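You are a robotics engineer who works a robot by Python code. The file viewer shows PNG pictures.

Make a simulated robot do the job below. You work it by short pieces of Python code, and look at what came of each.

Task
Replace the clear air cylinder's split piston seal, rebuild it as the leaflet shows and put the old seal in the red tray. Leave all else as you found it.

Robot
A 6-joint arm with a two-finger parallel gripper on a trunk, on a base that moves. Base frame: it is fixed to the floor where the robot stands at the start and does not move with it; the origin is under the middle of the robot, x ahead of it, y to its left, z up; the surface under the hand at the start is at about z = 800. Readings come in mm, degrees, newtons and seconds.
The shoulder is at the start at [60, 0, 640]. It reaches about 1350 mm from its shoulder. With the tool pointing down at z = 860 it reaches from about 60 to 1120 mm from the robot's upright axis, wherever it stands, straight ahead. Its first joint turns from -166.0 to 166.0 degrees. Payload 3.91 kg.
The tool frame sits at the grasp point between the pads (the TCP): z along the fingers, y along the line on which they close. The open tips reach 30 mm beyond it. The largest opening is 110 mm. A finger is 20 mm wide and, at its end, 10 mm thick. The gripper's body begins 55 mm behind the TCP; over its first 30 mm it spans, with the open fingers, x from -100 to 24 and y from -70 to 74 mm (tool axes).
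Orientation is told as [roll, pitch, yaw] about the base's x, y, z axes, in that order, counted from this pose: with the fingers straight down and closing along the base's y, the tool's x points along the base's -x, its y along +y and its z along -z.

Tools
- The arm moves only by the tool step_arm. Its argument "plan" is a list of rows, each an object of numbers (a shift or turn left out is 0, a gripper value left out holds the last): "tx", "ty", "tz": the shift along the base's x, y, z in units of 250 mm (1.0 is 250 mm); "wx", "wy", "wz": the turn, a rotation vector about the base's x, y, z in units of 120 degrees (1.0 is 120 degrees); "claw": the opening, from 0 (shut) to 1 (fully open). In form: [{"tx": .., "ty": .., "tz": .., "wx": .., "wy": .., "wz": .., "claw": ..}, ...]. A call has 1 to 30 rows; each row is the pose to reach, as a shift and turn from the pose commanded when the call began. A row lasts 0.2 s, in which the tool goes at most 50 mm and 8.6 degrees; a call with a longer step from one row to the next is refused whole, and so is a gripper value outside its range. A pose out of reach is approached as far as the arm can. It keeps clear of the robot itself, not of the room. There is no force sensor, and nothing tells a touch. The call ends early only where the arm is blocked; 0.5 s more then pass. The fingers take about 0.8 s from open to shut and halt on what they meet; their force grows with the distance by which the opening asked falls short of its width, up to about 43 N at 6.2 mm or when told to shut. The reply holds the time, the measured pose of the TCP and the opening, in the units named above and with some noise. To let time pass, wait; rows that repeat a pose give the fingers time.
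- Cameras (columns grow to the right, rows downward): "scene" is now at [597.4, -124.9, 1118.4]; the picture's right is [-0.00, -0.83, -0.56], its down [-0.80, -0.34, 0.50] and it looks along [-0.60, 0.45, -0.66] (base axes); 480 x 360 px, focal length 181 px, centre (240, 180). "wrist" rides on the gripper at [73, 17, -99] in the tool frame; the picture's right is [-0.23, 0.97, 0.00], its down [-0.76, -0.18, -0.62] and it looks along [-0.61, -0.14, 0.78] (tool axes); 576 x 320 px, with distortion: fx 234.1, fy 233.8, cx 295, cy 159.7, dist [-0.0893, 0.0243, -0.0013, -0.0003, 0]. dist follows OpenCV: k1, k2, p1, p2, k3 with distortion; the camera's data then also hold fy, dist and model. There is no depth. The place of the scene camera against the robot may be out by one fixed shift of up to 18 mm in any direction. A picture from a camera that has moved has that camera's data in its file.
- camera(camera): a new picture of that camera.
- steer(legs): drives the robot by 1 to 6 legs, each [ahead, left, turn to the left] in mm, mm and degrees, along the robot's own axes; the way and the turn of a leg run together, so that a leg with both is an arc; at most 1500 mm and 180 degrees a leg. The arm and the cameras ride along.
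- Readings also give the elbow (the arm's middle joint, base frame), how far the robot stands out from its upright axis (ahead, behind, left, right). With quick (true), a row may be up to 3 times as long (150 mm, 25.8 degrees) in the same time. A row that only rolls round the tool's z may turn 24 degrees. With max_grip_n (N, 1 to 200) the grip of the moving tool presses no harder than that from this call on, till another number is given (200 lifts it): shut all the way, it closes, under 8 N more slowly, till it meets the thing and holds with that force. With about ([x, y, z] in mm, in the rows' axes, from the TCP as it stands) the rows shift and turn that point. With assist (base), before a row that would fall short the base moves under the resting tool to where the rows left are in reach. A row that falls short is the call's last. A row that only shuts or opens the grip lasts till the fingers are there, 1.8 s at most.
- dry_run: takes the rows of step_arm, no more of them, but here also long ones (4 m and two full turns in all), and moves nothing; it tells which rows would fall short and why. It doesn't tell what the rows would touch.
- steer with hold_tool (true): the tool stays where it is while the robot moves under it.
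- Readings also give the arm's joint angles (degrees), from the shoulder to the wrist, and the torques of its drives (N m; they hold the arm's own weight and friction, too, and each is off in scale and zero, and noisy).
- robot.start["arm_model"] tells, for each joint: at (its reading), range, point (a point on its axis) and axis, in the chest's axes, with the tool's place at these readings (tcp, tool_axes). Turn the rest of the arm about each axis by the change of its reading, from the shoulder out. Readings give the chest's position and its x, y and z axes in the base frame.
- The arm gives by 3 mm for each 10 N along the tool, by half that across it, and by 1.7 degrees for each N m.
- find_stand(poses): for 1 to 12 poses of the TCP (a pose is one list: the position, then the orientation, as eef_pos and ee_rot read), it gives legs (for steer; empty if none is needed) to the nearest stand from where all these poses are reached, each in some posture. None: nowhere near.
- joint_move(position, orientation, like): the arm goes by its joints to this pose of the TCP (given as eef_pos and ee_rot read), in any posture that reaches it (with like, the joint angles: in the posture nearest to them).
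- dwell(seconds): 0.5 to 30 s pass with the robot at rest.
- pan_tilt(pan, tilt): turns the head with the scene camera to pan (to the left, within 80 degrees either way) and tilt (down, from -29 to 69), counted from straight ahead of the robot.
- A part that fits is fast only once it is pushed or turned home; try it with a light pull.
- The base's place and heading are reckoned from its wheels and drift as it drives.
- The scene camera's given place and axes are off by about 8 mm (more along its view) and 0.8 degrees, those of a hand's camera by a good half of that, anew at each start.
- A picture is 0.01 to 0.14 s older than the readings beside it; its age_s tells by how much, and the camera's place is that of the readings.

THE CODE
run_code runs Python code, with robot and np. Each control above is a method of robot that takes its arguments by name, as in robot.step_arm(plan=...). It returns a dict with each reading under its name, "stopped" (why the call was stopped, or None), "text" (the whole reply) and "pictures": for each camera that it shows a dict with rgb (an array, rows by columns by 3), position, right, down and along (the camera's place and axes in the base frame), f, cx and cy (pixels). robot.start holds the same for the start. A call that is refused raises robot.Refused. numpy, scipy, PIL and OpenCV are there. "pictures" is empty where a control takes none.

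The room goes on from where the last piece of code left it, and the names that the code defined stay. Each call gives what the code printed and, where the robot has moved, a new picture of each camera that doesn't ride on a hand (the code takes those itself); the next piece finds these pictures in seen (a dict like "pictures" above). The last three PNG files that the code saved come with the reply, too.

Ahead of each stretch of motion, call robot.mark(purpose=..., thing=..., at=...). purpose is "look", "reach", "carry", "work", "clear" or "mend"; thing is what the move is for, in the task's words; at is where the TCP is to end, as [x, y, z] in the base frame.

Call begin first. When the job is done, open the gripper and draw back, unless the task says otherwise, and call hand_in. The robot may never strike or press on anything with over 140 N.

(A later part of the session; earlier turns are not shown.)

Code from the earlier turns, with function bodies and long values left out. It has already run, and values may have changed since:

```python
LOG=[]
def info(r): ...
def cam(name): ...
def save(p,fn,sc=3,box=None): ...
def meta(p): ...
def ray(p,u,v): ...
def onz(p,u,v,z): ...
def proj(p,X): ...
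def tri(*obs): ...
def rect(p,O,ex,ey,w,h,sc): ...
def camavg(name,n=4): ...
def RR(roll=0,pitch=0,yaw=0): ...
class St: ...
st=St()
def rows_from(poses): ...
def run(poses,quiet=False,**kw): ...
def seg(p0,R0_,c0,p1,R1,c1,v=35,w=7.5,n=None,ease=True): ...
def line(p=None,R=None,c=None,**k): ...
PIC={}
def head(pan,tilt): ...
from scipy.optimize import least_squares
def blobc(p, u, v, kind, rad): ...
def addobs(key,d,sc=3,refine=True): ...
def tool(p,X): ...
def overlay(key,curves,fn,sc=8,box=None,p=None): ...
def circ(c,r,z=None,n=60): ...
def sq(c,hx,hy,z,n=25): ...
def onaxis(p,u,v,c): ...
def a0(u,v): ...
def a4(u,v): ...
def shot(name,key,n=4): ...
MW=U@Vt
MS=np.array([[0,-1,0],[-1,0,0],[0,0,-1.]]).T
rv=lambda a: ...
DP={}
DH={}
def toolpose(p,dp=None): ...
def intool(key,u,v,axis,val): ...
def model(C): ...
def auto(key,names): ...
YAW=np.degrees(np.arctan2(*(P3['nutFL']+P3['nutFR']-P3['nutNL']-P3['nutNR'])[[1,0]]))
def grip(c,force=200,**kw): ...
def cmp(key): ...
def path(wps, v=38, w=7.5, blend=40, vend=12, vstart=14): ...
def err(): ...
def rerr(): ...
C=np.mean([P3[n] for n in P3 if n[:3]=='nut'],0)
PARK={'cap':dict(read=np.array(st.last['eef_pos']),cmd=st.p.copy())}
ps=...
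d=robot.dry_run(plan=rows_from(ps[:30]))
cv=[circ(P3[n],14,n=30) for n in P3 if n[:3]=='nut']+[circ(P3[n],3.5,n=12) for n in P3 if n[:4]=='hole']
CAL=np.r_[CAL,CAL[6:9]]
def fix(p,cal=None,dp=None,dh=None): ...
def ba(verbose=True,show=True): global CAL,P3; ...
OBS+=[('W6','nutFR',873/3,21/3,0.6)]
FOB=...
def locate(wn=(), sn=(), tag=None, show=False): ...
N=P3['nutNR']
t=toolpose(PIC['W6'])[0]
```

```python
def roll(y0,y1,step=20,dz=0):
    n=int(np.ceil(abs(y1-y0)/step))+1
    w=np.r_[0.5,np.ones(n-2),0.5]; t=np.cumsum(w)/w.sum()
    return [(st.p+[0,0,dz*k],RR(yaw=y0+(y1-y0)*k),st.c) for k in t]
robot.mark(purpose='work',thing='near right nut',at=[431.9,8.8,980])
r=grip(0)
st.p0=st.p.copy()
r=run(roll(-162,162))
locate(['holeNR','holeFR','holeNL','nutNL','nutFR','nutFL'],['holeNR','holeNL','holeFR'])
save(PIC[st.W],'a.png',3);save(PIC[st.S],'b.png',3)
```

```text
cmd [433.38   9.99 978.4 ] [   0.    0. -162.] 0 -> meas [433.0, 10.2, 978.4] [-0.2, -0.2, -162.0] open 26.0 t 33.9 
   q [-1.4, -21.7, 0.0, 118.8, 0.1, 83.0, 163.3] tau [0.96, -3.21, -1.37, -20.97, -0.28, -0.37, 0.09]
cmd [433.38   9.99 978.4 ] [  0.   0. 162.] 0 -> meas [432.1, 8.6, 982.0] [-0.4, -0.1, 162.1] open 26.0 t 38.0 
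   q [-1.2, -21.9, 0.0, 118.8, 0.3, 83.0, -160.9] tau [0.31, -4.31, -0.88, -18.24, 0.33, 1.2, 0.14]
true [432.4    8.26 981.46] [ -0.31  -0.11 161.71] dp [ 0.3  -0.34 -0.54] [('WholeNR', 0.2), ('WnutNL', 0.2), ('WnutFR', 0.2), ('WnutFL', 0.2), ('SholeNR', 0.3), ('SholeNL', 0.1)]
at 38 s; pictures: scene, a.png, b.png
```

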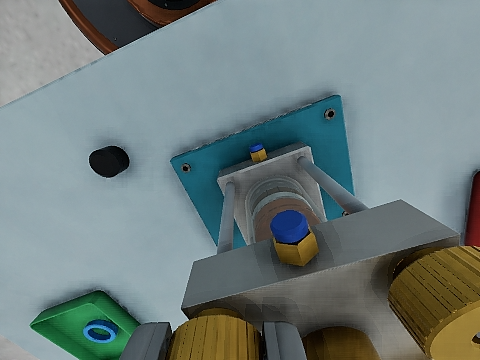

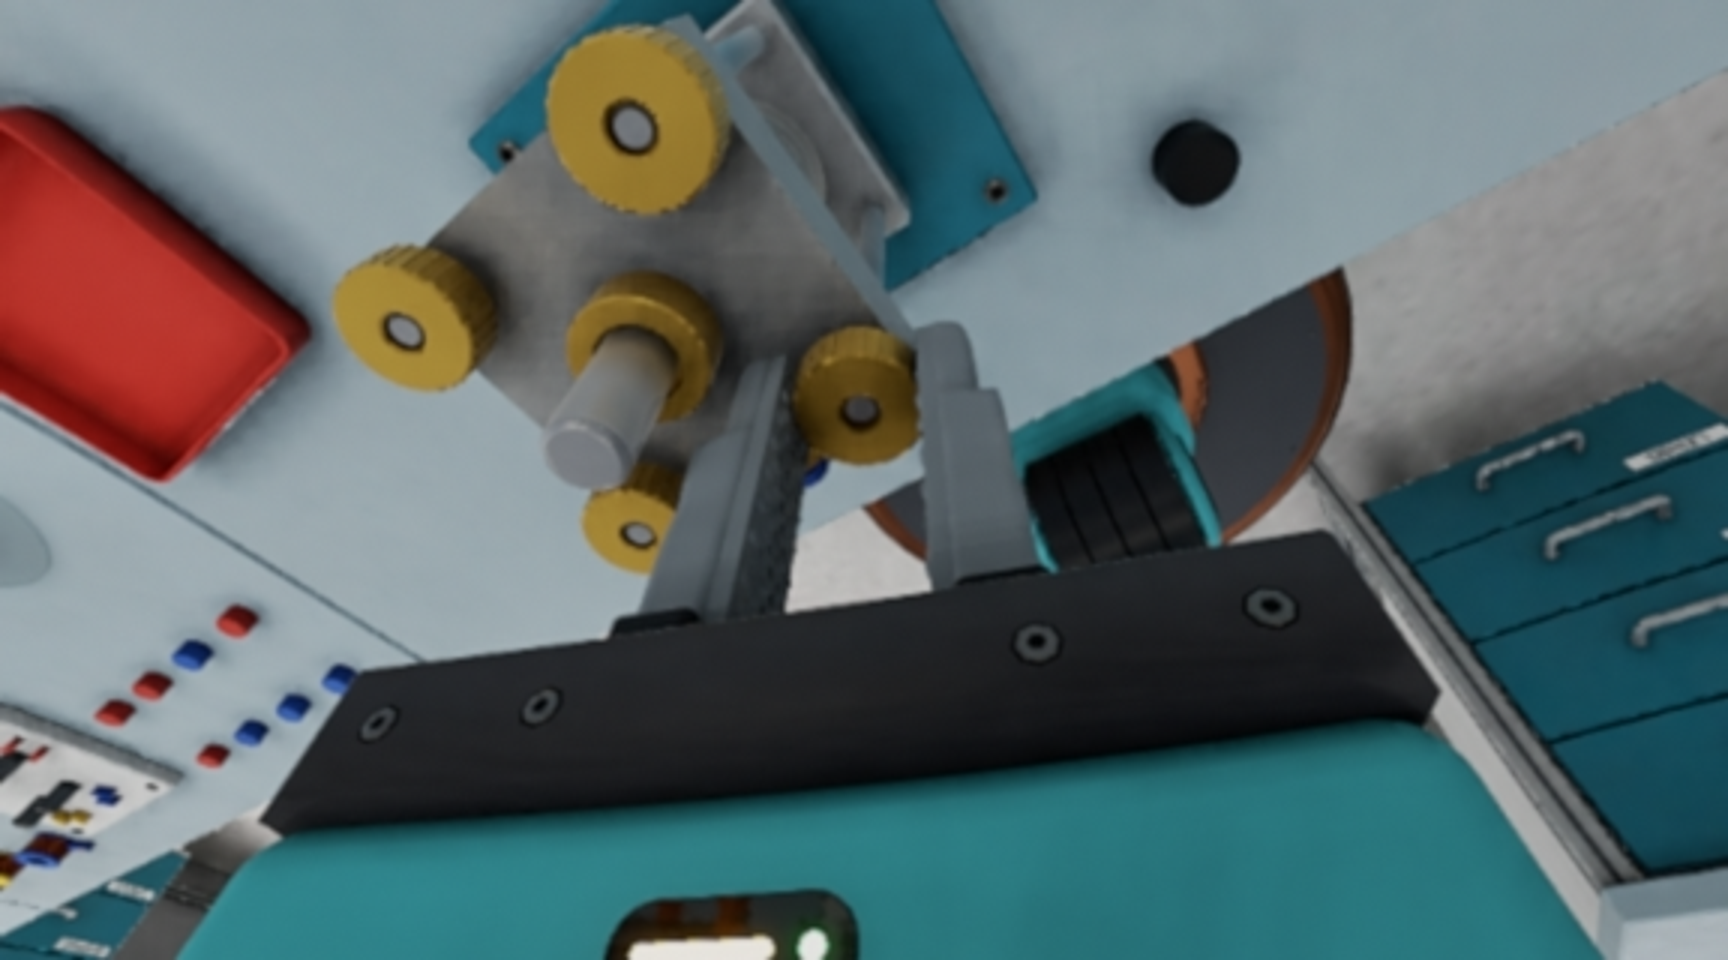

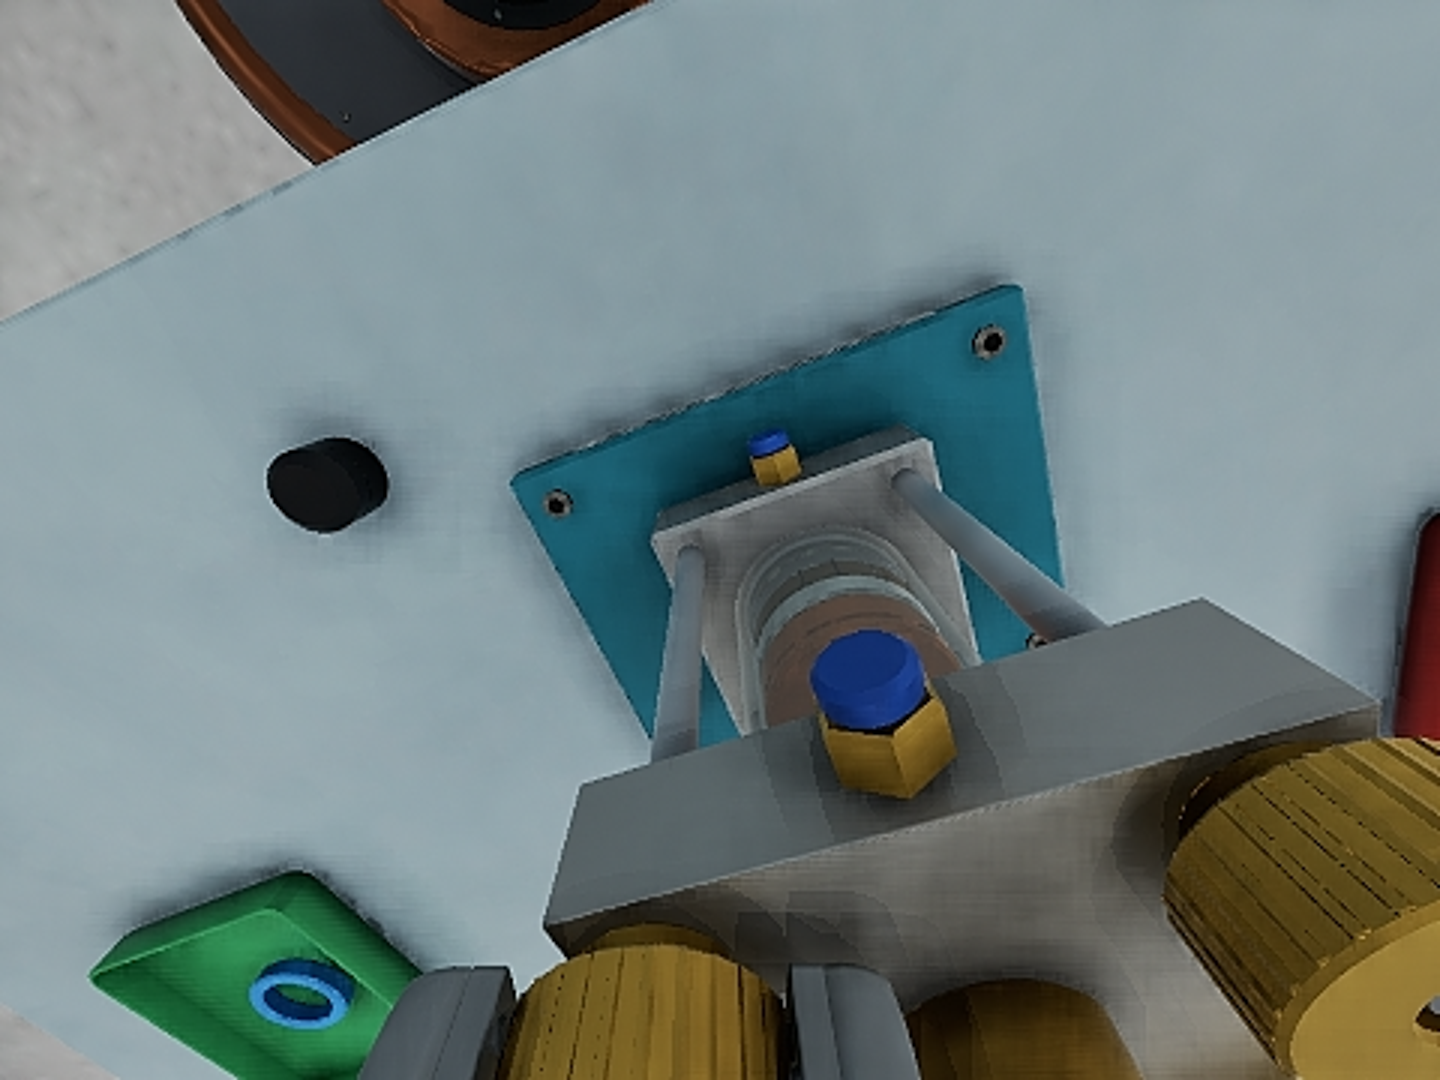

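```python
r=run(line(st.p+[0,0,5],n=2))
locate(['holeNR','holeFR','holeNL','nutNL','nutFR','nutFL'],['holeNR','holeNL','holeFR'])
save(PIC[st.W],'a.png',8,(230,80,350,180))
```

```text
cmd [433.38   9.99 983.4 ] [  0.   0. 162.] 0.0 -> meas [432.1, 8.6, 982.0] [-0.4, -0.1, 162.2] open 26.0 t 38.5 
   q [-1.3, -21.9, 0.0, 118.8, 0.3, 83.0, -160.9] tau [-0.93, -7.8, -1.69, -23.53, 0.69, 0.82, -0.07]
true [432.39   8.28 981.48] [ -0.3   -0.11 162.12] dp [ 0.29 -0.32 -0.52] [('WholeNR', 0.2), ('WnutNL', 0.1), ('WnutFR', 0.1), ('WnutFL', 0.2), ('SholeNR', 0.3), ('SholeNL', 0.1)]
at 39 s; pictures: scene, a.png
```

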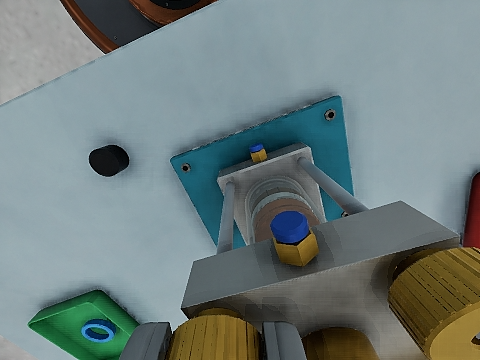

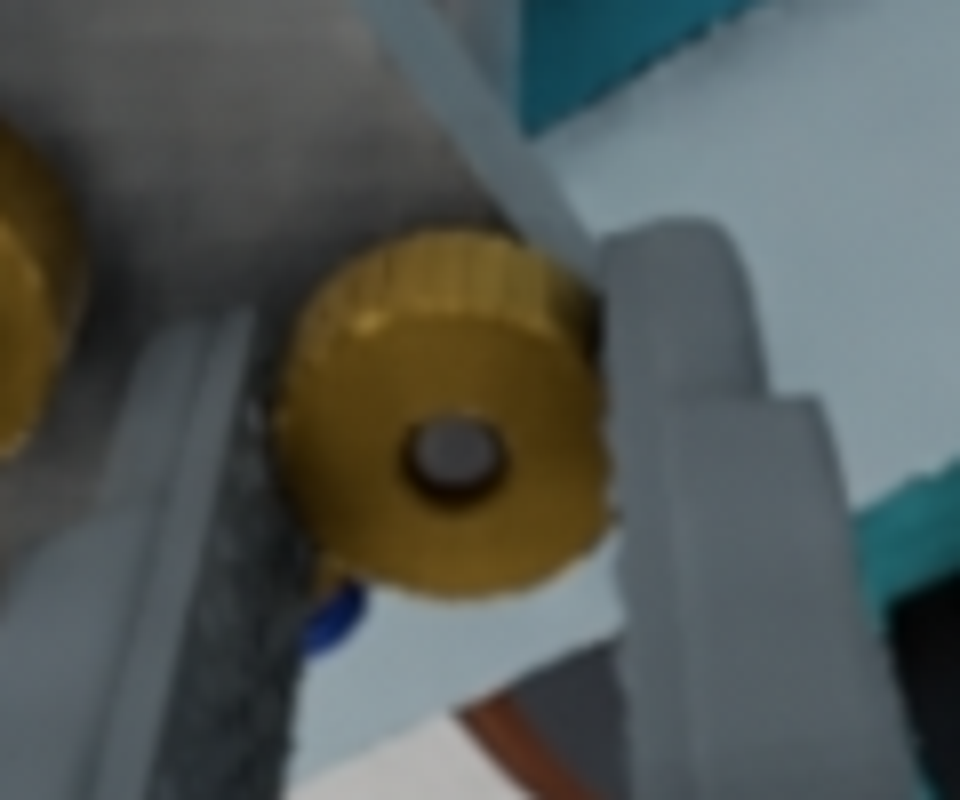

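```python
def rewind(y0,y1,z):
    p=np.r_[st.p[:2],z]; ps=[(p,RR(yaw=y0),34),(p,RR(yaw=y0),34)]
    n=int(np.ceil(abs(y1-y0)/23))+1; w=np.r_[0.5,np.ones(n-2),0.5]; t=np.cumsum(w)/w.sum()
    return run(ps+[(p,RR(yaw=y0+(y1-y0)*k),34) for k in t],quiet=True)
def stroke(y0,y1,lift,step=22,quiet=False):
    s_=np.sign(y1-y0); p=st.p+[0,0,lift]; ps=[(p,RR(yaw=y0+s_*7),0)]; y0=y0+s_*7
    n=int(np.ceil(abs(y1-y0)/step)+.5)+1; w=np.r_[0.7,np.ones(n-2),0.5]; t=np.cumsum(w)/w.sum()
    return run(ps+[(p,RR(yaw=y0+(y1-y0)*k),0) for k in t],quiet=quiet)
st.p[:2]=st.p[:2]
rewind(162,-162,979.7); r=grip(0); z0=r['eef_pos'][2]
r=stroke(-162,162,4.0)
locate(['holeNR','holeFR','holeNL','nutNL','nutFR','nutFL'],['holeNR','holeNL','holeFR'])
save(PIC[st.W],'a.png',8,(230,80,350,180))
```

```text
cmd [433.38   9.99 979.7 ] [   0.    0. -162.] 0 -> meas [431.4, 8.1, 981.2] [0.2, -0.2, -162.1] open 26.5 t 43.2 
   q [-1.6, -21.9, 0.0, 118.8, -0.2, 83.0, 163.6] tau [0.38, -2.44, -1.32, -20.84, -0.04, -0.29, 0.11]
cmd [433.38   9.99 983.7 ] [  0.   0. 162.] 0 -> meas [432.9, 9.2, 982.9] [0.1, 0.0, 162.1] open 26.6 t 47.1 
   q [-1.5, -21.9, 0.0, 118.7, 0.0, 83.2, -160.6] tau [-0.78, -5.94, -1.52, -25.59, 0.55, -0.05, 0.16]
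true [431.64   8.85 982.91] [  0.05  -0.06 161.94] dp [-1.26 -0.35  0.01] [('WholeNR', 0.1), ('WnutNL', 0.2), ('WnutFR', 0.3), ('WnutFL', 0.1), ('SholeNR', 0.3), ('SholeNL', 0.1)]
at 47 s; pictures: scene, a.png
```

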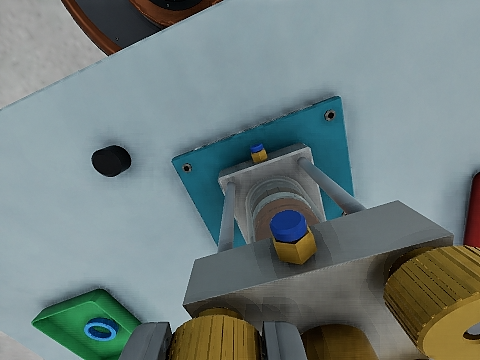

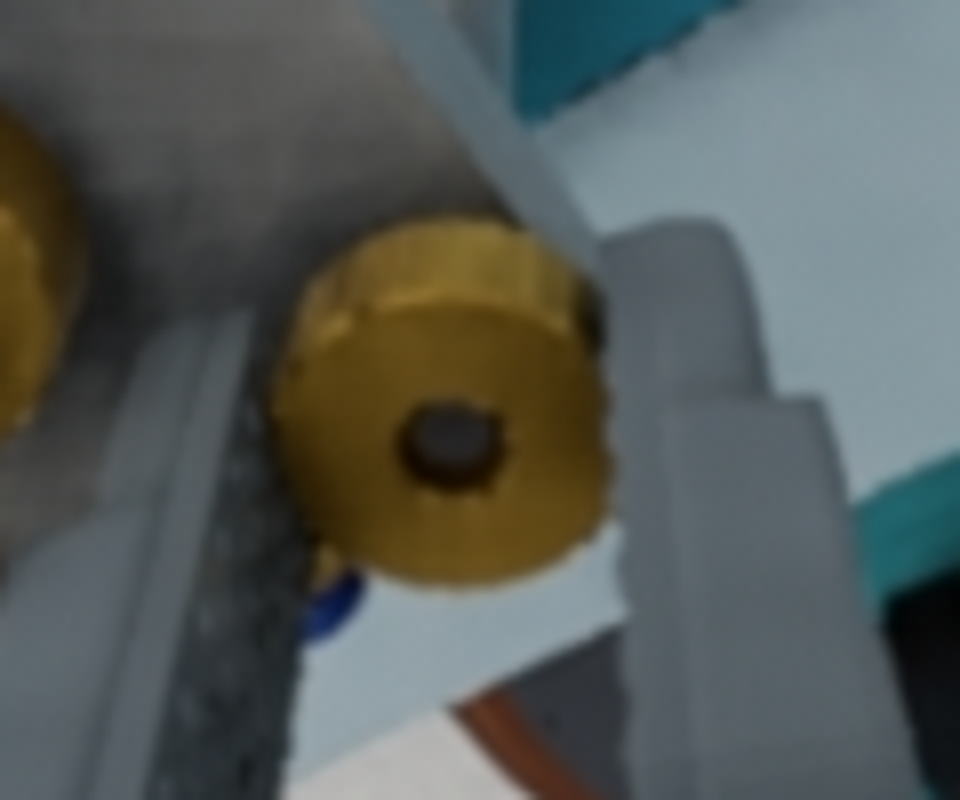

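```python
st.p0=st.p.copy()
rewind(162,-162,980.8); r=grip(0); z0=r['eef_pos'][2]
r=stroke(-162,162,4.0)
locate(['holeNR','holeFR','holeNL','nutNL','nutFR','nutFL'],['holeNR','holeNL','holeFR'])
save(PIC[st.W],'a.png',8,(230,80,350,180))
```

```text
cmd [433.38   9.99 980.8 ] [   0.    0. -162.] 0 -> meas [433.5, 8.6, 980.8] [0.0, -0.2, -162.0] open 26.8 t 51.7 
   q [-1.5, -21.7, 0.0, 118.7, 0.0, 83.2, 163.6] tau [0.56, -2.82, -1.39, -21.03, -0.09, -0.25, -0.02]
cmd [433.38   9.99 984.8 ] [  0.   0. 162.] 0 -> meas [431.9, 9.0, 983.4] [-0.1, 0.0, 162.2] open 26.8 t 55.6 
   q [-1.3, -21.9, 0.0, 118.6, 0.2, 83.1, -160.9] tau [1.6, -7.46, -0.77, -25.9, -0.19, 0.39, 0.14]
true [432.4    8.48 983.22] [ -0.13  -0.   161.95] dp [ 0.5  -0.52 -0.18] [('WholeNR', 0.2), ('WnutNL', 0.0), ('WnutFR', 0.2), ('WnutFL', 0.2), ('SholeNR', 0.3), ('SholeNL', 0.2)]
at 56 s; pictures: scene, a.png
```

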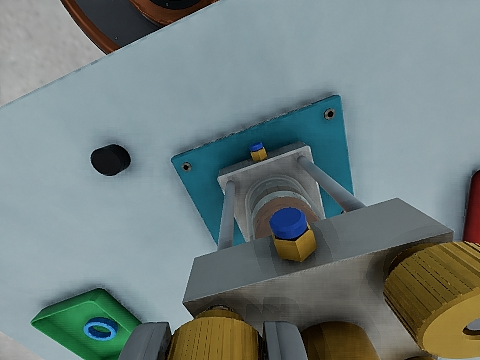

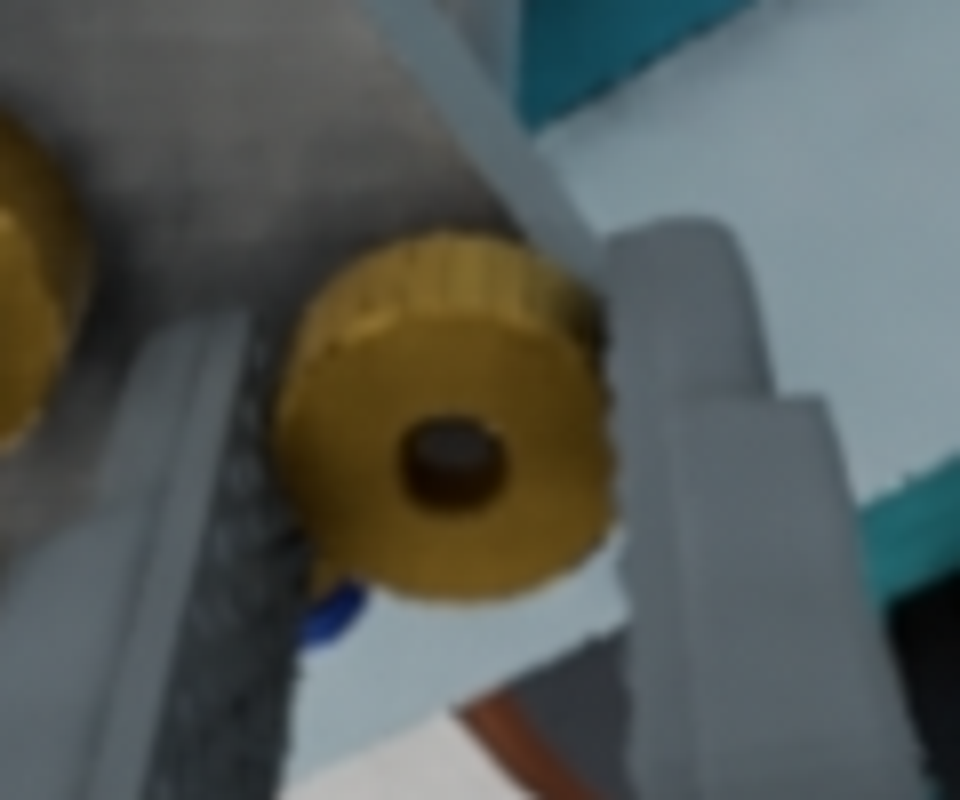

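```python
def nutz(key,N):
    q=fix(PIC[key]);t,R=q['T'];u,v=proj(q,np.r_[N[:2],t[2]-17.5])[0]
    u,v=blobc(PIC[key],u,v,'nut',13);u,v=blobc(PIC[key],u,v,'nut',13)
    o,d=ray(q,u,v);k=np.dot(N[:2]-o[:2],d[:2])/np.dot(d[:2],d[:2]);return o+k*d
for k in PIC:
    if k.startswith('W_'): print(k,nutz(k,P3['nutNR']))
rewind(162,-162,982.0); r=grip(0); z0=r['eef_pos'][2]
r=stroke(-162,162,4.0)
locate(['holeNR','holeFR','holeNL','nutNL','nutFR','nutFL'],['holeNR','holeNL','holeFR'])
print(nutz(st.W,P3['nutNR']))
save(PIC[st.W],'a.png',8,(230,80,350,180))
```

```text
W_11 [431.88   8.87 961.96]
W_13 [431.8    8.69 962.75]
W_14 [431.8    8.68 962.84]
W_17 [431.97   8.93 963.64]
W_20 [432.01   8.99 965.  ]
cmd [433.38   9.99 982.  ] [   0.    0. -162.] 0 -> meas [432.2, 10.0, 982.4] [-0.2, -0.1, -162.0] open 26.5 t 60.1 
   q [-1.3, -21.9, 0.0, 118.6, 0.2, 83.3, 163.4] tau [0.87, -3.06, -3.37, -20.52, -0.15, -0.37, 0.08]
cmd [433.38   9.99 986.  ] [  0.   0. 162.] 0 -> meas [432.6, 10.5, 987.6] [-0.2, -0.1, 162.2] open 26.5 t 64.0 
   q [-1.4, -21.9, 0.0, 118.2, 0.3, 83.8, -160.7] tau [0.51, -3.58, -1.78, -20.48, 0.47, 0.04, 0.15]
true [431.34   9.36 987.66] [ -0.17  -0.2  161.86] dp [-1.26 -1.14  0.06] [('WholeNR', 0.1), ('WnutNL', 0.2), ('WnutFR', 0.3), ('WnutFL', 0.1), ('SholeNR', 0.3), ('SholeNL', 0.1)]
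[432.27   9.34 969.7 ]
at 64 s; pictures: scene, a.png
```

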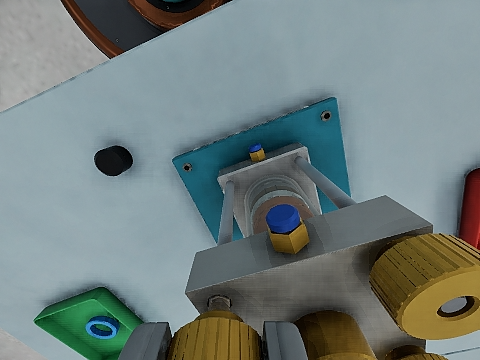

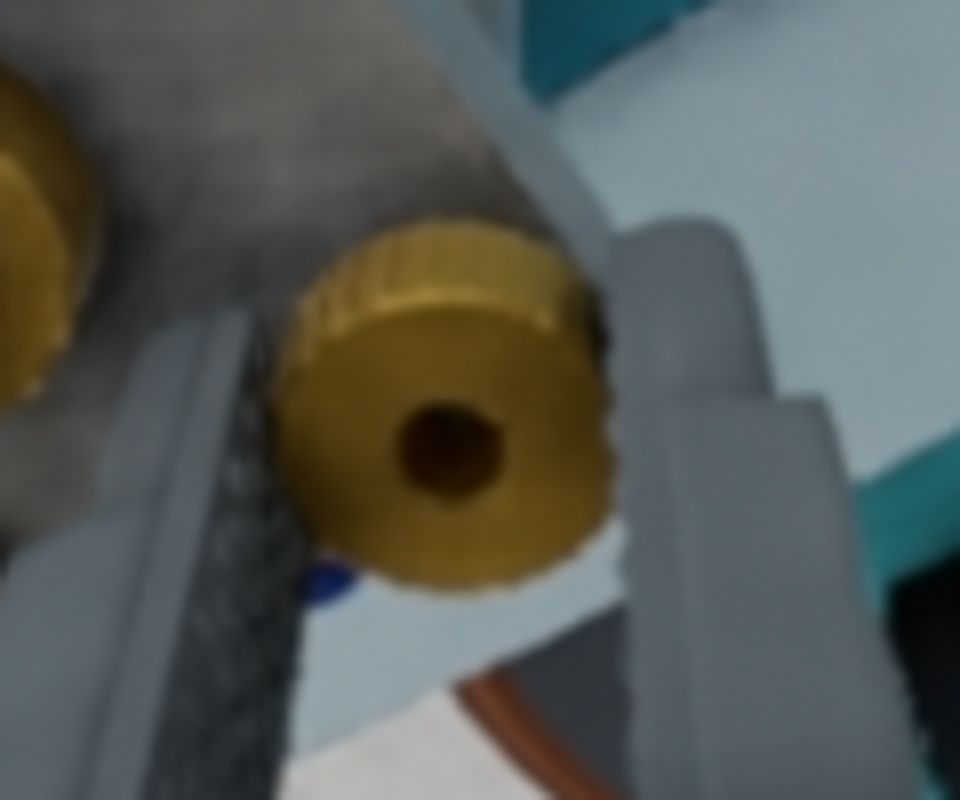

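```python
SPOT={'NR':(420,-150),'FL':(468,-150),'FR':(516,-150),'NL':(372,-150)}
def inhand(key):
    # centre of the nut's top in base-aligned tool axes, from the wrist picture (x taken as 0)
    q=fix(PIC[key]);t,R=q['T'];u,v=proj(q,t+R.apply([0,0,-17.5]))[0]
    u,v=blobc(PIC[key],u,v,'nut',13);u,v=blobc(PIC[key],u,v,'nut',13); return u,v
x,y=SPOT['NR']
robot.mark(purpose='carry',thing='near right nut',at=[x,y,835])
ps=path([(st.p+[-.5,-.5,28],RR(yaw=150),None),([x,y,1000],RR(yaw=90),None),([x,y,850],RR(yaw=20),None)],w=8.3,blend=[12,50],vend=16)
ps+=seg(*ps[-1],[x,y,834.3],RR(yaw=20),0,v=6)
print(len(ps)); r=run(ps)
shot('scene','S15');save(PIC['S15'],'b.png',2)
```

```text
25
cmd [ 420.  -150.   834.3] [ 0.  0. 20.] 0.0 -> meas [418.3, -151.7, 834.5] [0.3, 0.0, 20.1] open 26.5 t 69.3 
   q [23.0, -17.4, 0.0, 131.2, 0.2, 66.1, -43.2] tau [0.84, -8.15, -2.04, -20.37, 0.19, -0.33, 0.11]
at 69 s; pictures: scene, b.png
```

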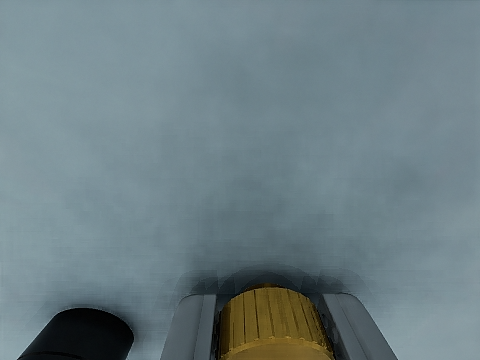

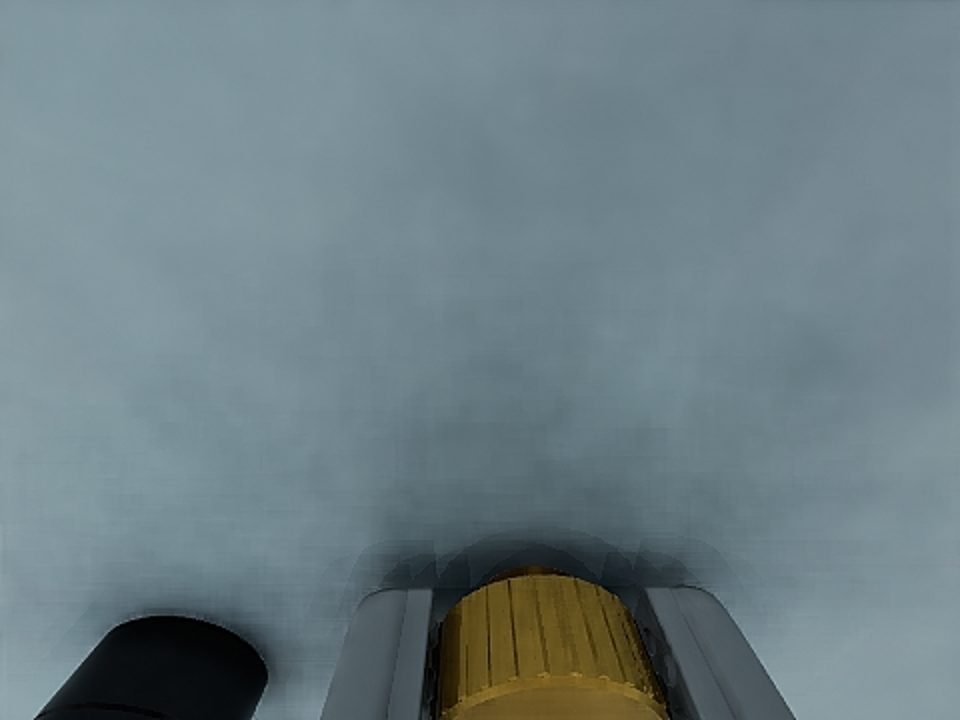

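```python
def azim(N): return float(np.degrees(np.arctan2(N[1]-1.1,N[0]-60.8)))
ALLW=['nutNR','nutNL','nutFR','nutFL','holeNR','holeFR','holeNL','holeFL']
GONE=['nutNR']
def visible(q,n):
    # rough test: is the mark hidden by the head block, rod, a nut or the hand?
    o=q['position'];X=P3[n];ts=np.linspace(0.03,0.97,80)[:,None];P=X+(o-X)*ts
    L=RR(yaw=-YAW).apply(P-[C[0],C[1],0])
    if n[:4]=='hole':
        if HEADON and np.any((abs(L[:,0])<46)&(abs(L[:,1])<46)&(L[:,2]>920)&(L[:,2]<946)): return False
        if np.any((abs(L[:,0])<46)&(abs(L[:,1])<46)&(L[:,2]<838)): return False
        if HEADON and np.any((abs(L[:,0]+50)<14)&(abs(L[:,1])<12)&(L[:,2]>922)&(L[:,2]<944)): return False
        for m in ('nutNR','nutNL','nutFR','nutFL'):
            d=np.hypot(*(P-P3[m])[:,:2].T)
            if np.any((d<8)&(P[:,2]<964)) or (m not in GONE and np.any((d<18)&(P[:,2]>944)&(P[:,2]<966))): return False
        if np.any((np.hypot(L[:,0],L[:,1])<31)&(L[:,2]<924)): return False
    if np.any((np.hypot(L[:,0],L[:,1])<13)&(L[:,2]<998)): return False
    t,R=q['T'];H=R.inv().apply(P-t);op=q['open']/2
    if np.any((abs(H[:,0])<15)&(abs(H[:,1])>op-4)&(abs(H[:,1])<op+19)&(H[:,2]>-34)&(H[:,2]<56)): return False
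    if np.any((abs(H[:,0])<27)&(abs(H[:,1])<58)&(H[:,2]>53)): return False
    return True
HEADON=True
def loc(skip=(),tag=None):
    L=st.last;b=dict(eef=np.array(L['eef_pos']),rot=np.array(L['ee_rot']),open=L['opening'],head=tuple(L['head pan, tilt']),aid=-1,key='x')
    qs=[fix(dict(b,cam=c)) for c in ('wrist','scene')]
    wn,sn=[[n for n in ALLW if n not in GONE and n not in skip and visible(q,n)] for q in qs]
    return locate(wn,sn,tag)
def release(dz=0,c=35):
    return run([(st.p+[0,0,dz],st.R,st.c)]*(1 if dz else 0)+[(st.p+[0,0,dz],st.R,c)]*2,quiet=True)
def tonut(name,label,yaw_now):
    N=P3['nut'+name];az=azim(N);y0=az-165
    robot.mark(purpose='reach',thing=label,at=[N[0],N[1],980])
    f=lambda k:RR(yaw=yaw_now+(y0-yaw_now)*k)
    x,y=st.p[:2]
    ps=path([([x,y,880],f(.06),35),([x+(N[0]-x)*.1,y+25,1045],f(.45),35),([N[0],N[1],1045],f(.92),35),([N[0]+1,N[1]+1,1000],f(1),35)],w=8.3,blend=[30,50,25])
    run(ps); t=loc()
    run(line(st.p+np.r_[(N-t)[:2],979.8-t[2]],v=8)); t=loc()
    print('off centre',(t-N)[:2]); return az
PARK['NR']=dict(read=np.array(st.last['eef_pos']),cmd=st.p.copy(),yaw=20)
robot.mark(purpose='clear',thing='near right nut',at=[420,-150,880])
release(-1.2)
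az=tonut('FL','far left nut',20)
save(PIC[st.W],'a.png',2);save(PIC[st.S],'b.png',2)
```

```text
cmd [ 495.53   77.65 1000.  ] [   0.      0.   -155.12] 35 -> meas [495.1, 77.6, 1000.9] [0.2, 0.0, -155.1] open 34.6 t 75.7 
   q [-10.2, -15.0, 0.0, 111.5, -0.2, 83.4, 165.3] tau [1.28, -11.05, -1.58, -21.54, 0.28, -0.04, 0.07]
true [ 494.59   76.11 1002.75] [   0.18   -0.04 -155.19] dp [-0.51 -1.49  1.85] [('WnutNL', 0.1), ('WnutFR', 0.0), ('WnutFL', 0.3), ('WholeFR', 0.0), ('WholeFL', 0.1), ('SnutNL', 0.2), ('SnutFL', 0.2)]
cmd [495.46  78.2  977.05] [   0.      0.   -155.12] 35.0 -> meas [494.8, 76.5, 977.5] [0.2, 0.0, -155.0] open 34.6 t 76.9 
   q [-10.1, -15.0, 0.0, 114.0, -0.1, 80.8, 165.2] tau [1.37, -10.8, -1.93, -20.35, 0.1, -0.12, 0.2]
true [493.73  75.28 978.94] [   0.17   -0.06 -155.04] dp [-1.07 -1.22  1.44] [('WnutFR', 0.3), ('WnutFL', 0.5), ('WholeFR', 0.1), ('WholeFL', 0.1), ('SnutNL', 0.1)]
off centre [-0.79 -1.37]
at 77 s; pictures: scene, a.png, b.png
```

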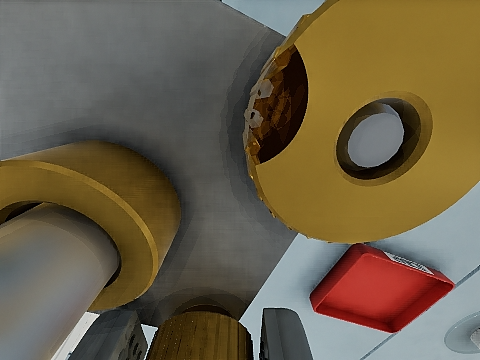

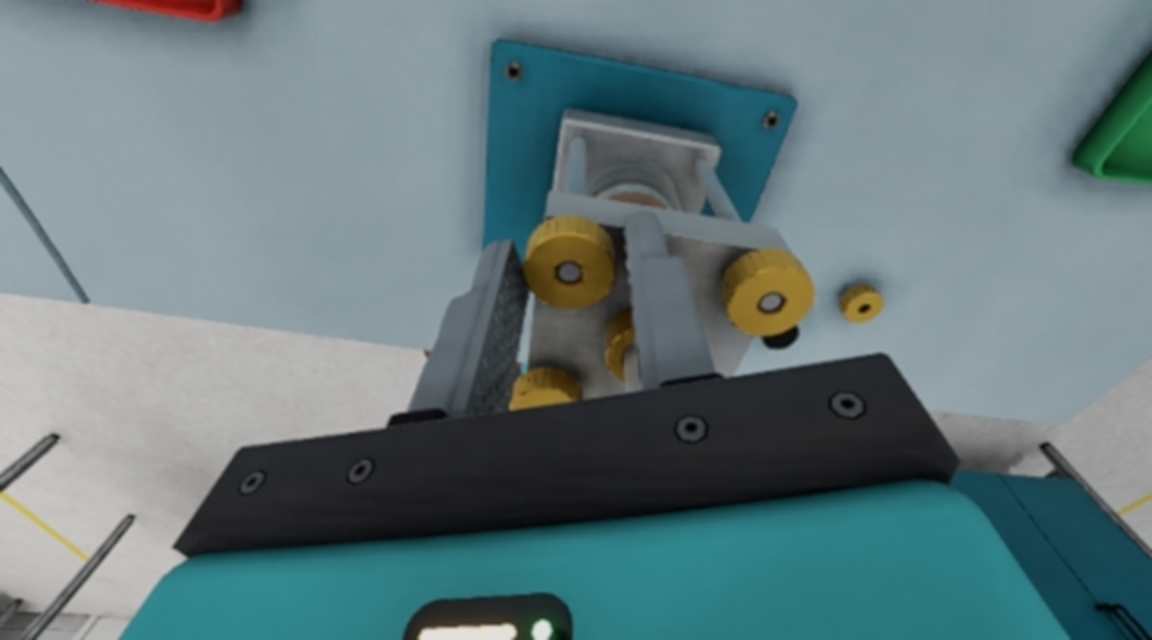

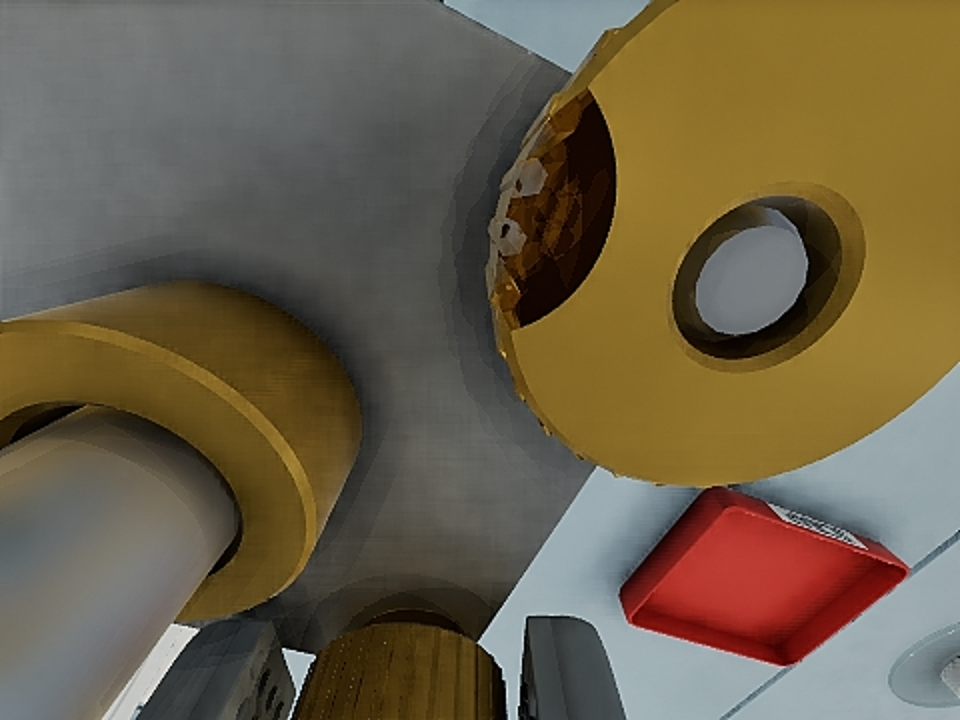

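```python
def unscrew(name,label,az,last=45):
    N=P3['nut'+name]; y0,y1=az-165,az+165
    robot.mark(purpose='work',thing=label,at=[N[0],N[1],987])
    d=np.r_[(N-st.t)[:2],0]; z=st.p[2]+(980-st.t[2])
    p=np.r_[(st.p+d)[:2],z]
    run([(p,st.R,32),(p,st.R,0)],quiet=True); grip_=st.last['opening']
    if grip_>27.5: grip(0,quiet=True)
    print('grip',st.last['opening'],st.last['eef_pos'])
    for k in range(4):
        if k:
            rewind(y1,y0,z+1.15*k); grip(0,quiet=True)
        z0=st.last['eef_pos'][2]
        r=stroke(y0,y1 if k<3 else az+last,1.0 if k<3 else 4.5,quiet=True)
        print(k,'open',r['opening'],'pos',r['eef_pos'],'rot',r['ee_rot'],'rise',round(r['eef_pos'][2]-z0,1),'tau',r['joint torques'],r['stopped'])
        if r['stopped']: return
    loc(skip=['nut'+name]); print('nut top',nutz(st.W,N))
unscrew('FL','far left nut',az)
save(PIC[st.W],'a.png',3)
```

```text
grip 26.7 [494.0, 78.4, 978.3]
0 open 26.6 pos [494.0, 78.8, 979.4] rot [-0.1, -0.2, 174.7] rise 1.1 tau [0.28, -11.37, -1.36, -22.59, 0.56, -0.1, 0.11] None
1 open 26.5 pos [493.3, 77.7, 980.4] rot [-0.2, 0.1, 174.8] rise 0.1 tau [-0.53, -9.55, -1.87, -20.79, 1.22, -0.51, 0.02] None
2 open 26.4 pos [494.9, 77.2, 982.5] rot [0.1, 0.0, 174.8] rise 0.9 tau [-1.41, -9.6, -0.9, -21.17, 1.1, -0.48, 0.19] None
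3 open 26.9 pos [495.0, 78.1, 985.3] rot [-0.2, 0.0, 55.0] rise 2.0 tau [-0.92, -15.96, -1.15, -23.78, 1.01, 0.73, 0.22] None
true [494.6   77.06 984.35] [-0.23 -0.09 54.45] dp [-0.4  -1.04 -0.95] [('WnutNL', 0.1), ('WnutFR', 0.3), ('SholeFR', 0.2), ('SholeNL', 0.4), ('SholeFL', 0.2)]
nut top [494.46  76.74 965.7 ]
at 107 s; pictures: scene, a.png
```

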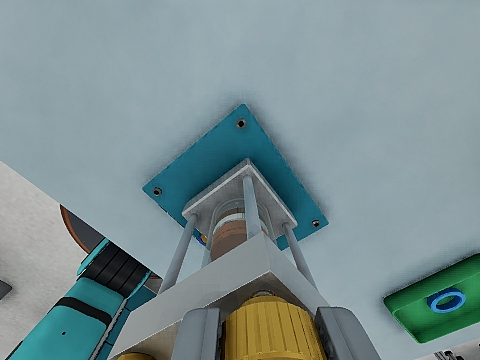

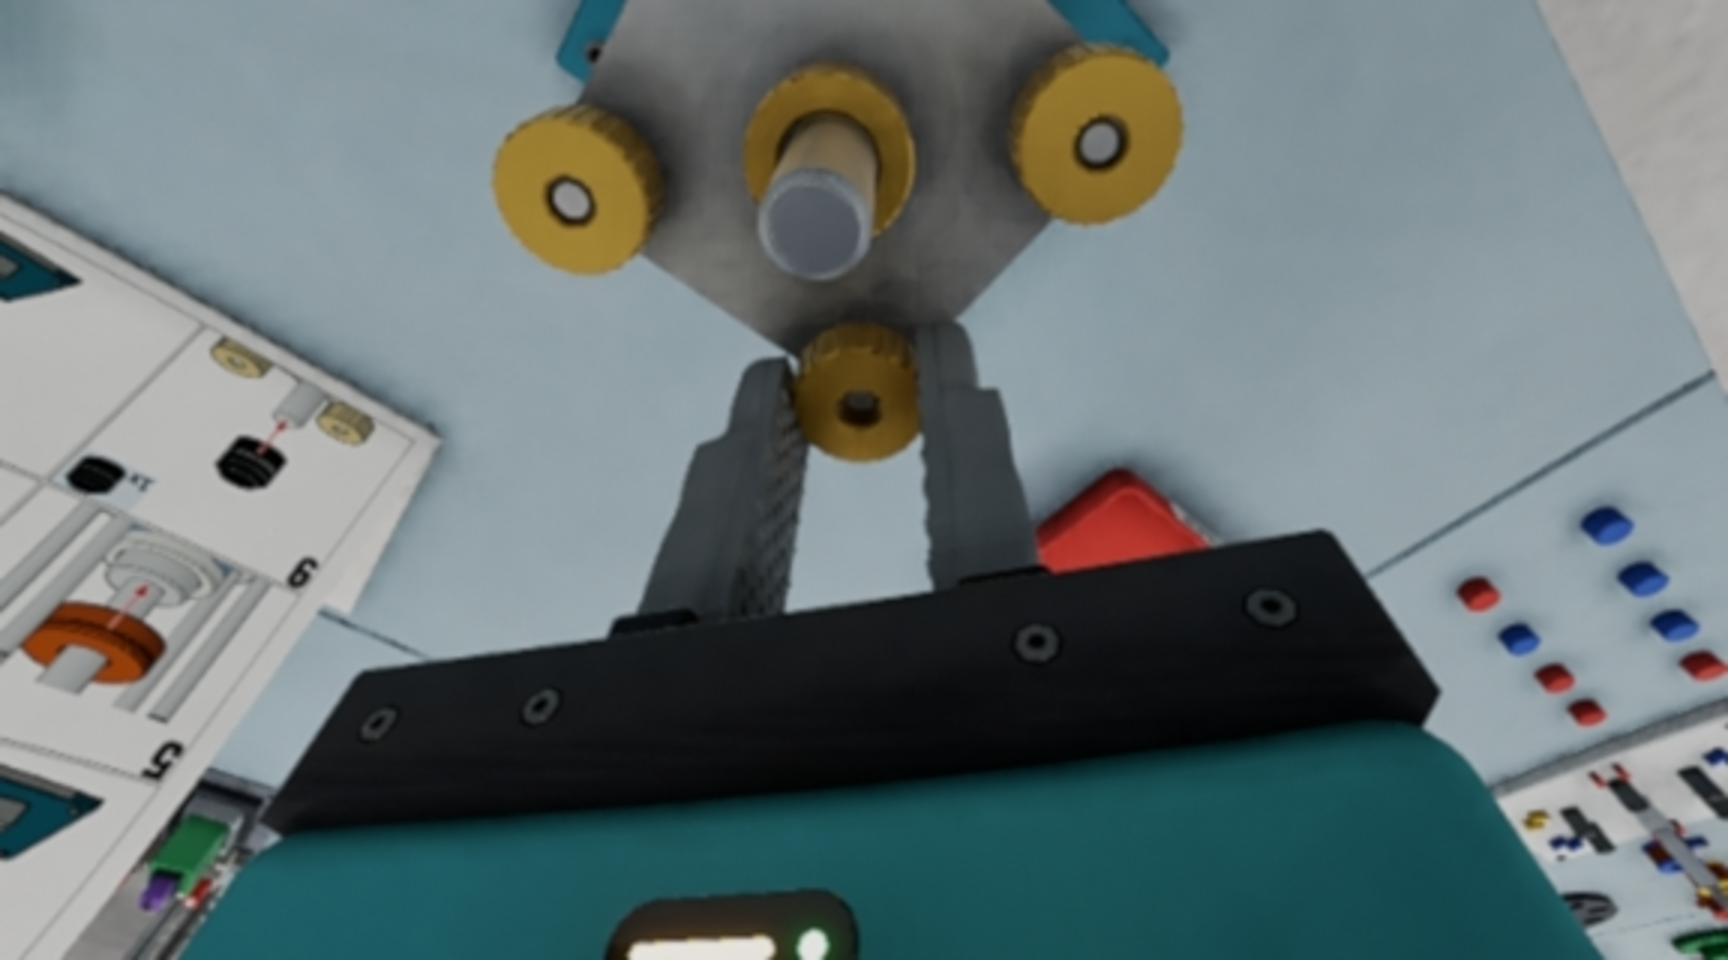

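```python
r=run(roll(az+45,az+166,step=21))
loc(skip=['nutFL']); print('nut top',nutz(st.W,P3['nutFL']))
```

```text
cmd [496.26  79.57 986.06] [  0.     0.   175.88] 0 -> meas [493.5, 80.0, 987.7] [-0.1, 0.3, 176.1] open 26.9 t 108.7 
   q [-10.3, -15.1, 0.0, 113.1, 0.0, 81.6, -165.8] tau [-0.53, -11.24, -1.31, -21.01, 0.37, 0.17, 0.22]
true [493.59  77.42 988.11] [ -0.07   0.21 176.  ] dp [ 0.09 -2.58  0.41] [('WnutFR', 0.2), ('WholeFL', 0.1), ('SnutNL', 0.1), ('SholeNL', 0.4), ('SholeFL', 0.5)]
nut top [494.82  77.4  970.19]
at 109 s; pictures: scene
```

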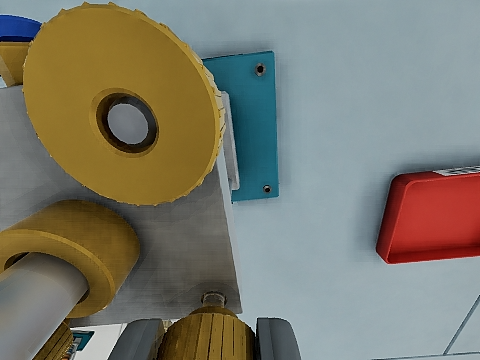

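```python
def park(name,label,yaw_now,high=1042,ntop=None):
    x,y=SPOT[name]; N=P3['nut'+name]
    robot.mark(purpose='carry',thing=label,at=[x,y,835])
    drop=(st.t[2]-ntop+18) if ntop else 36      # TCP above the nut's foot
    zc=800.2+drop-1.4-1.2
    f=lambda k:RR(yaw=yaw_now+(20-yaw_now)*k)
    c=st.p+np.r_[(N-st.t)[:2],0]*.5
    ps=path([([c[0],c[1],st.p[2]+16],f(.02),None),([c[0],c[1],high],f(.15),None),([x,y,high-15],f(.55),None),([x,y,850],f(1),None)],w=8.3,blend=[5,25,60],vend=16)
    ps+=seg(*ps[-1],[x,y,zc],f(1),0,v=6)
    r=run(ps); PARK[name]=dict(read=np.array(r['eef_pos']),cmd=st.p.copy(),yaw=20); GONE.append('nut'+name)
    robot.mark(purpose='clear',thing=label,at=[x,y,880]); release()
park('FL','far left nut',az+166,ntop=970.2)
az=tonut('FR','far right nut',20)
save(PIC[st.W],'a.png',2);save(PIC[st.S],'b.png',2)
```

```text
cmd [ 468.   -150.    833.51] [ 0.  0. 20.] 0.0 -> meas [466.3, -150.5, 834.4] [0.1, -0.1, 20.2] open 26.9 t 114.5 
   q [20.4, -12.6, 0.0, 127.5, 0.1, 65.1, -40.7] tau [-0.03, -11.99, -1.74, -19.66, 0.45, -0.33, -0.01]
cmd [ 498.22   12.46 1000.  ] [   0.      0.   -163.64] 35 -> meas [495.6, 11.7, 1001.6] [0.0, -0.3, -163.6] open 34.5 t 121.0 
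   q [-1.6, -15.5, 0.0, 112.0, -0.2, 83.7, 165.2] tau [0.69, -9.1, -1.41, -20.84, 0.19, -0.05, 0.12]
true [ 494.96   10.62 1001.95] [   0.1    -0.31 -163.65] dp [-0.64 -1.08  0.35] [('WnutFR', 0.4), ('WholeFR', 0.1), ('WholeFL', 0.2), ('SnutFR', 0.1), ('SholeNR', 0.1), ('SholeFR', 0.1)]
cmd [500.49  13.3  977.85] [   0.      0.   -163.64] 35.0 -> meas [500.3, 10.6, 980.6] [0.0, -0.3, -163.6] open 34.5 t 122.1 
   q [-1.6, -15.0, 0.0, 113.8, -0.2, 81.3, 165.3] tau [-0.37, -11.19, -0.74, -19.53, 0.23, -0.19, 0.15]
true [499.21  10.95 980.34] [   0.09   -0.36 -163.64] dp [-1.09  0.35 -0.26] [('WnutFR', 0.2), ('WholeFR', 0.2), ('WholeFL', 0.1), ('SholeNR', 0.1), ('SholeFR', 0.2)]
off centre [ 1.98 -0.51]
at 122 s; pictures: scene, a.png, b.png
```

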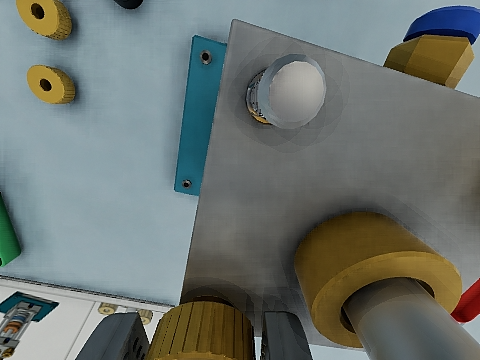

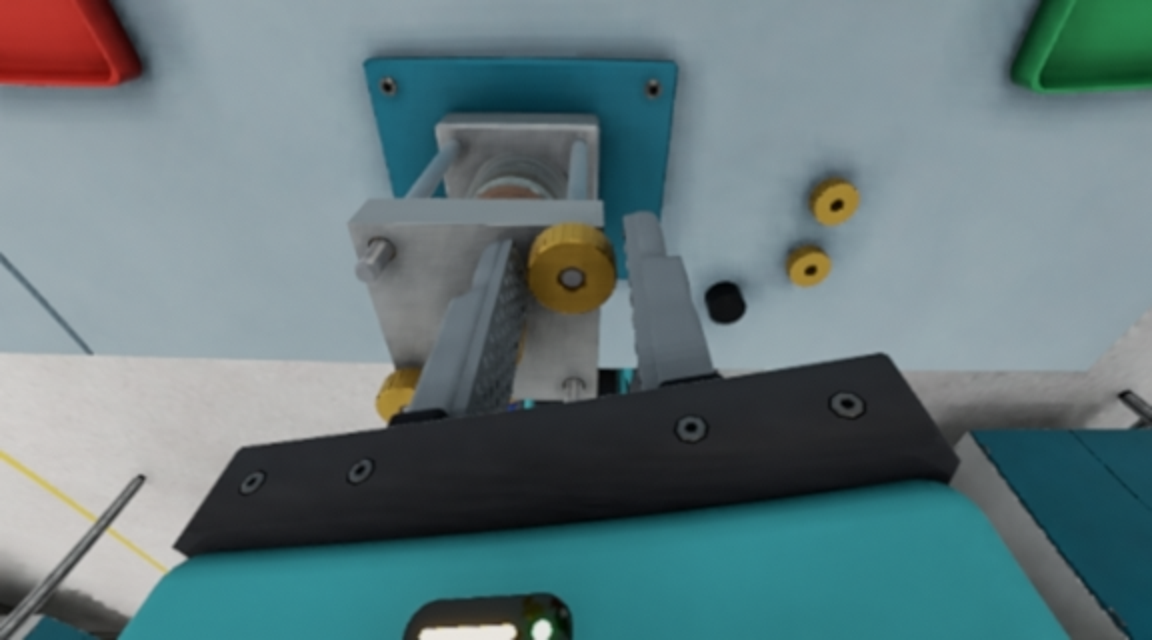

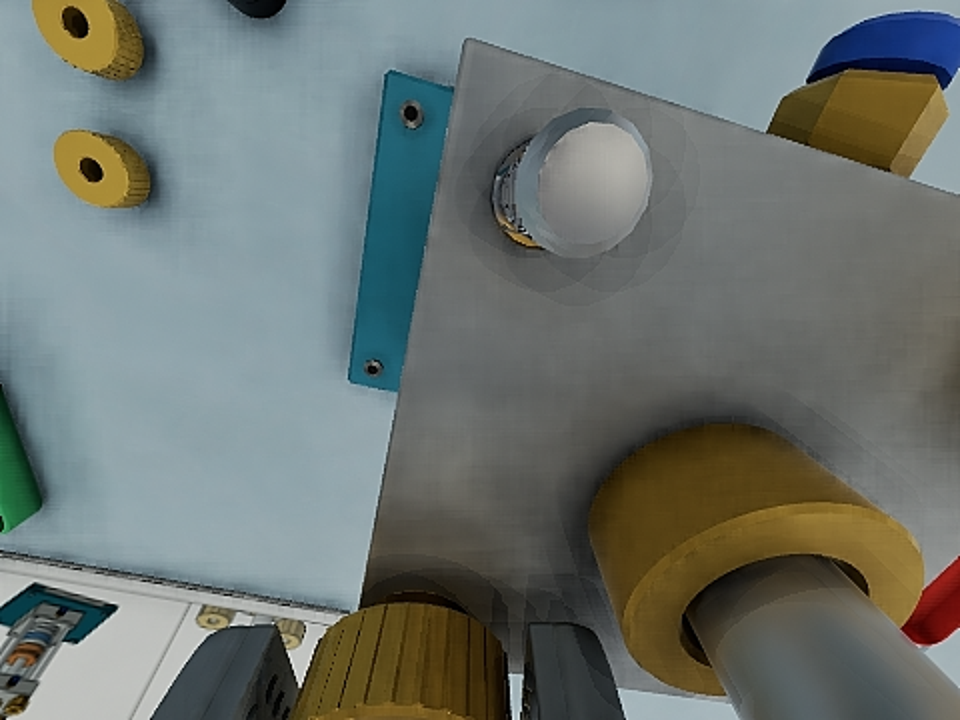

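```python
unscrew('FR','far right nut',az,last=166)
```

```text
grip 26.1 [497.9, 12.5, 979.0]
0 open 26.1 pos [498.4, 11.7, 980.6] rot [-0.1, 0.0, 166.3] rise 1.6 tau [-1.57, -10.02, -1.61, -18.42, 1.38, 0.61, 0.08] None
1 open 26.3 pos [497.0, 13.0, 981.2] rot [-0.2, 0.0, 166.4] rise 2.2 tau [-2.56, -8.93, -1.31, -18.71, 1.38, 0.14, 0.21] None
2 open 26.4 pos [497.7, 13.7, 981.6] rot [-0.1, -0.2, 166.2] rise 0.1 tau [-0.41, -9.66, -0.66, -19.74, 0.73, -0.17, 0.23] None
3 open 26.2 pos [497.0, 13.8, 986.1] rot [0.1, -0.1, 167.3] rise 4.5 tau [-1.09, -10.26, -1.41, -21.05, 0.47, -0.08, 0.16] None
true [496.29  12.56 986.59] [  0.16  -0.13 167.24] dp [-0.71 -1.24  0.49] [('WholeNR', 0.1), ('WholeFR', 0.4), ('WholeFL', 0.2)]
nut top [497.82  12.5  969.98]
at 153 s; pictures: scene
```

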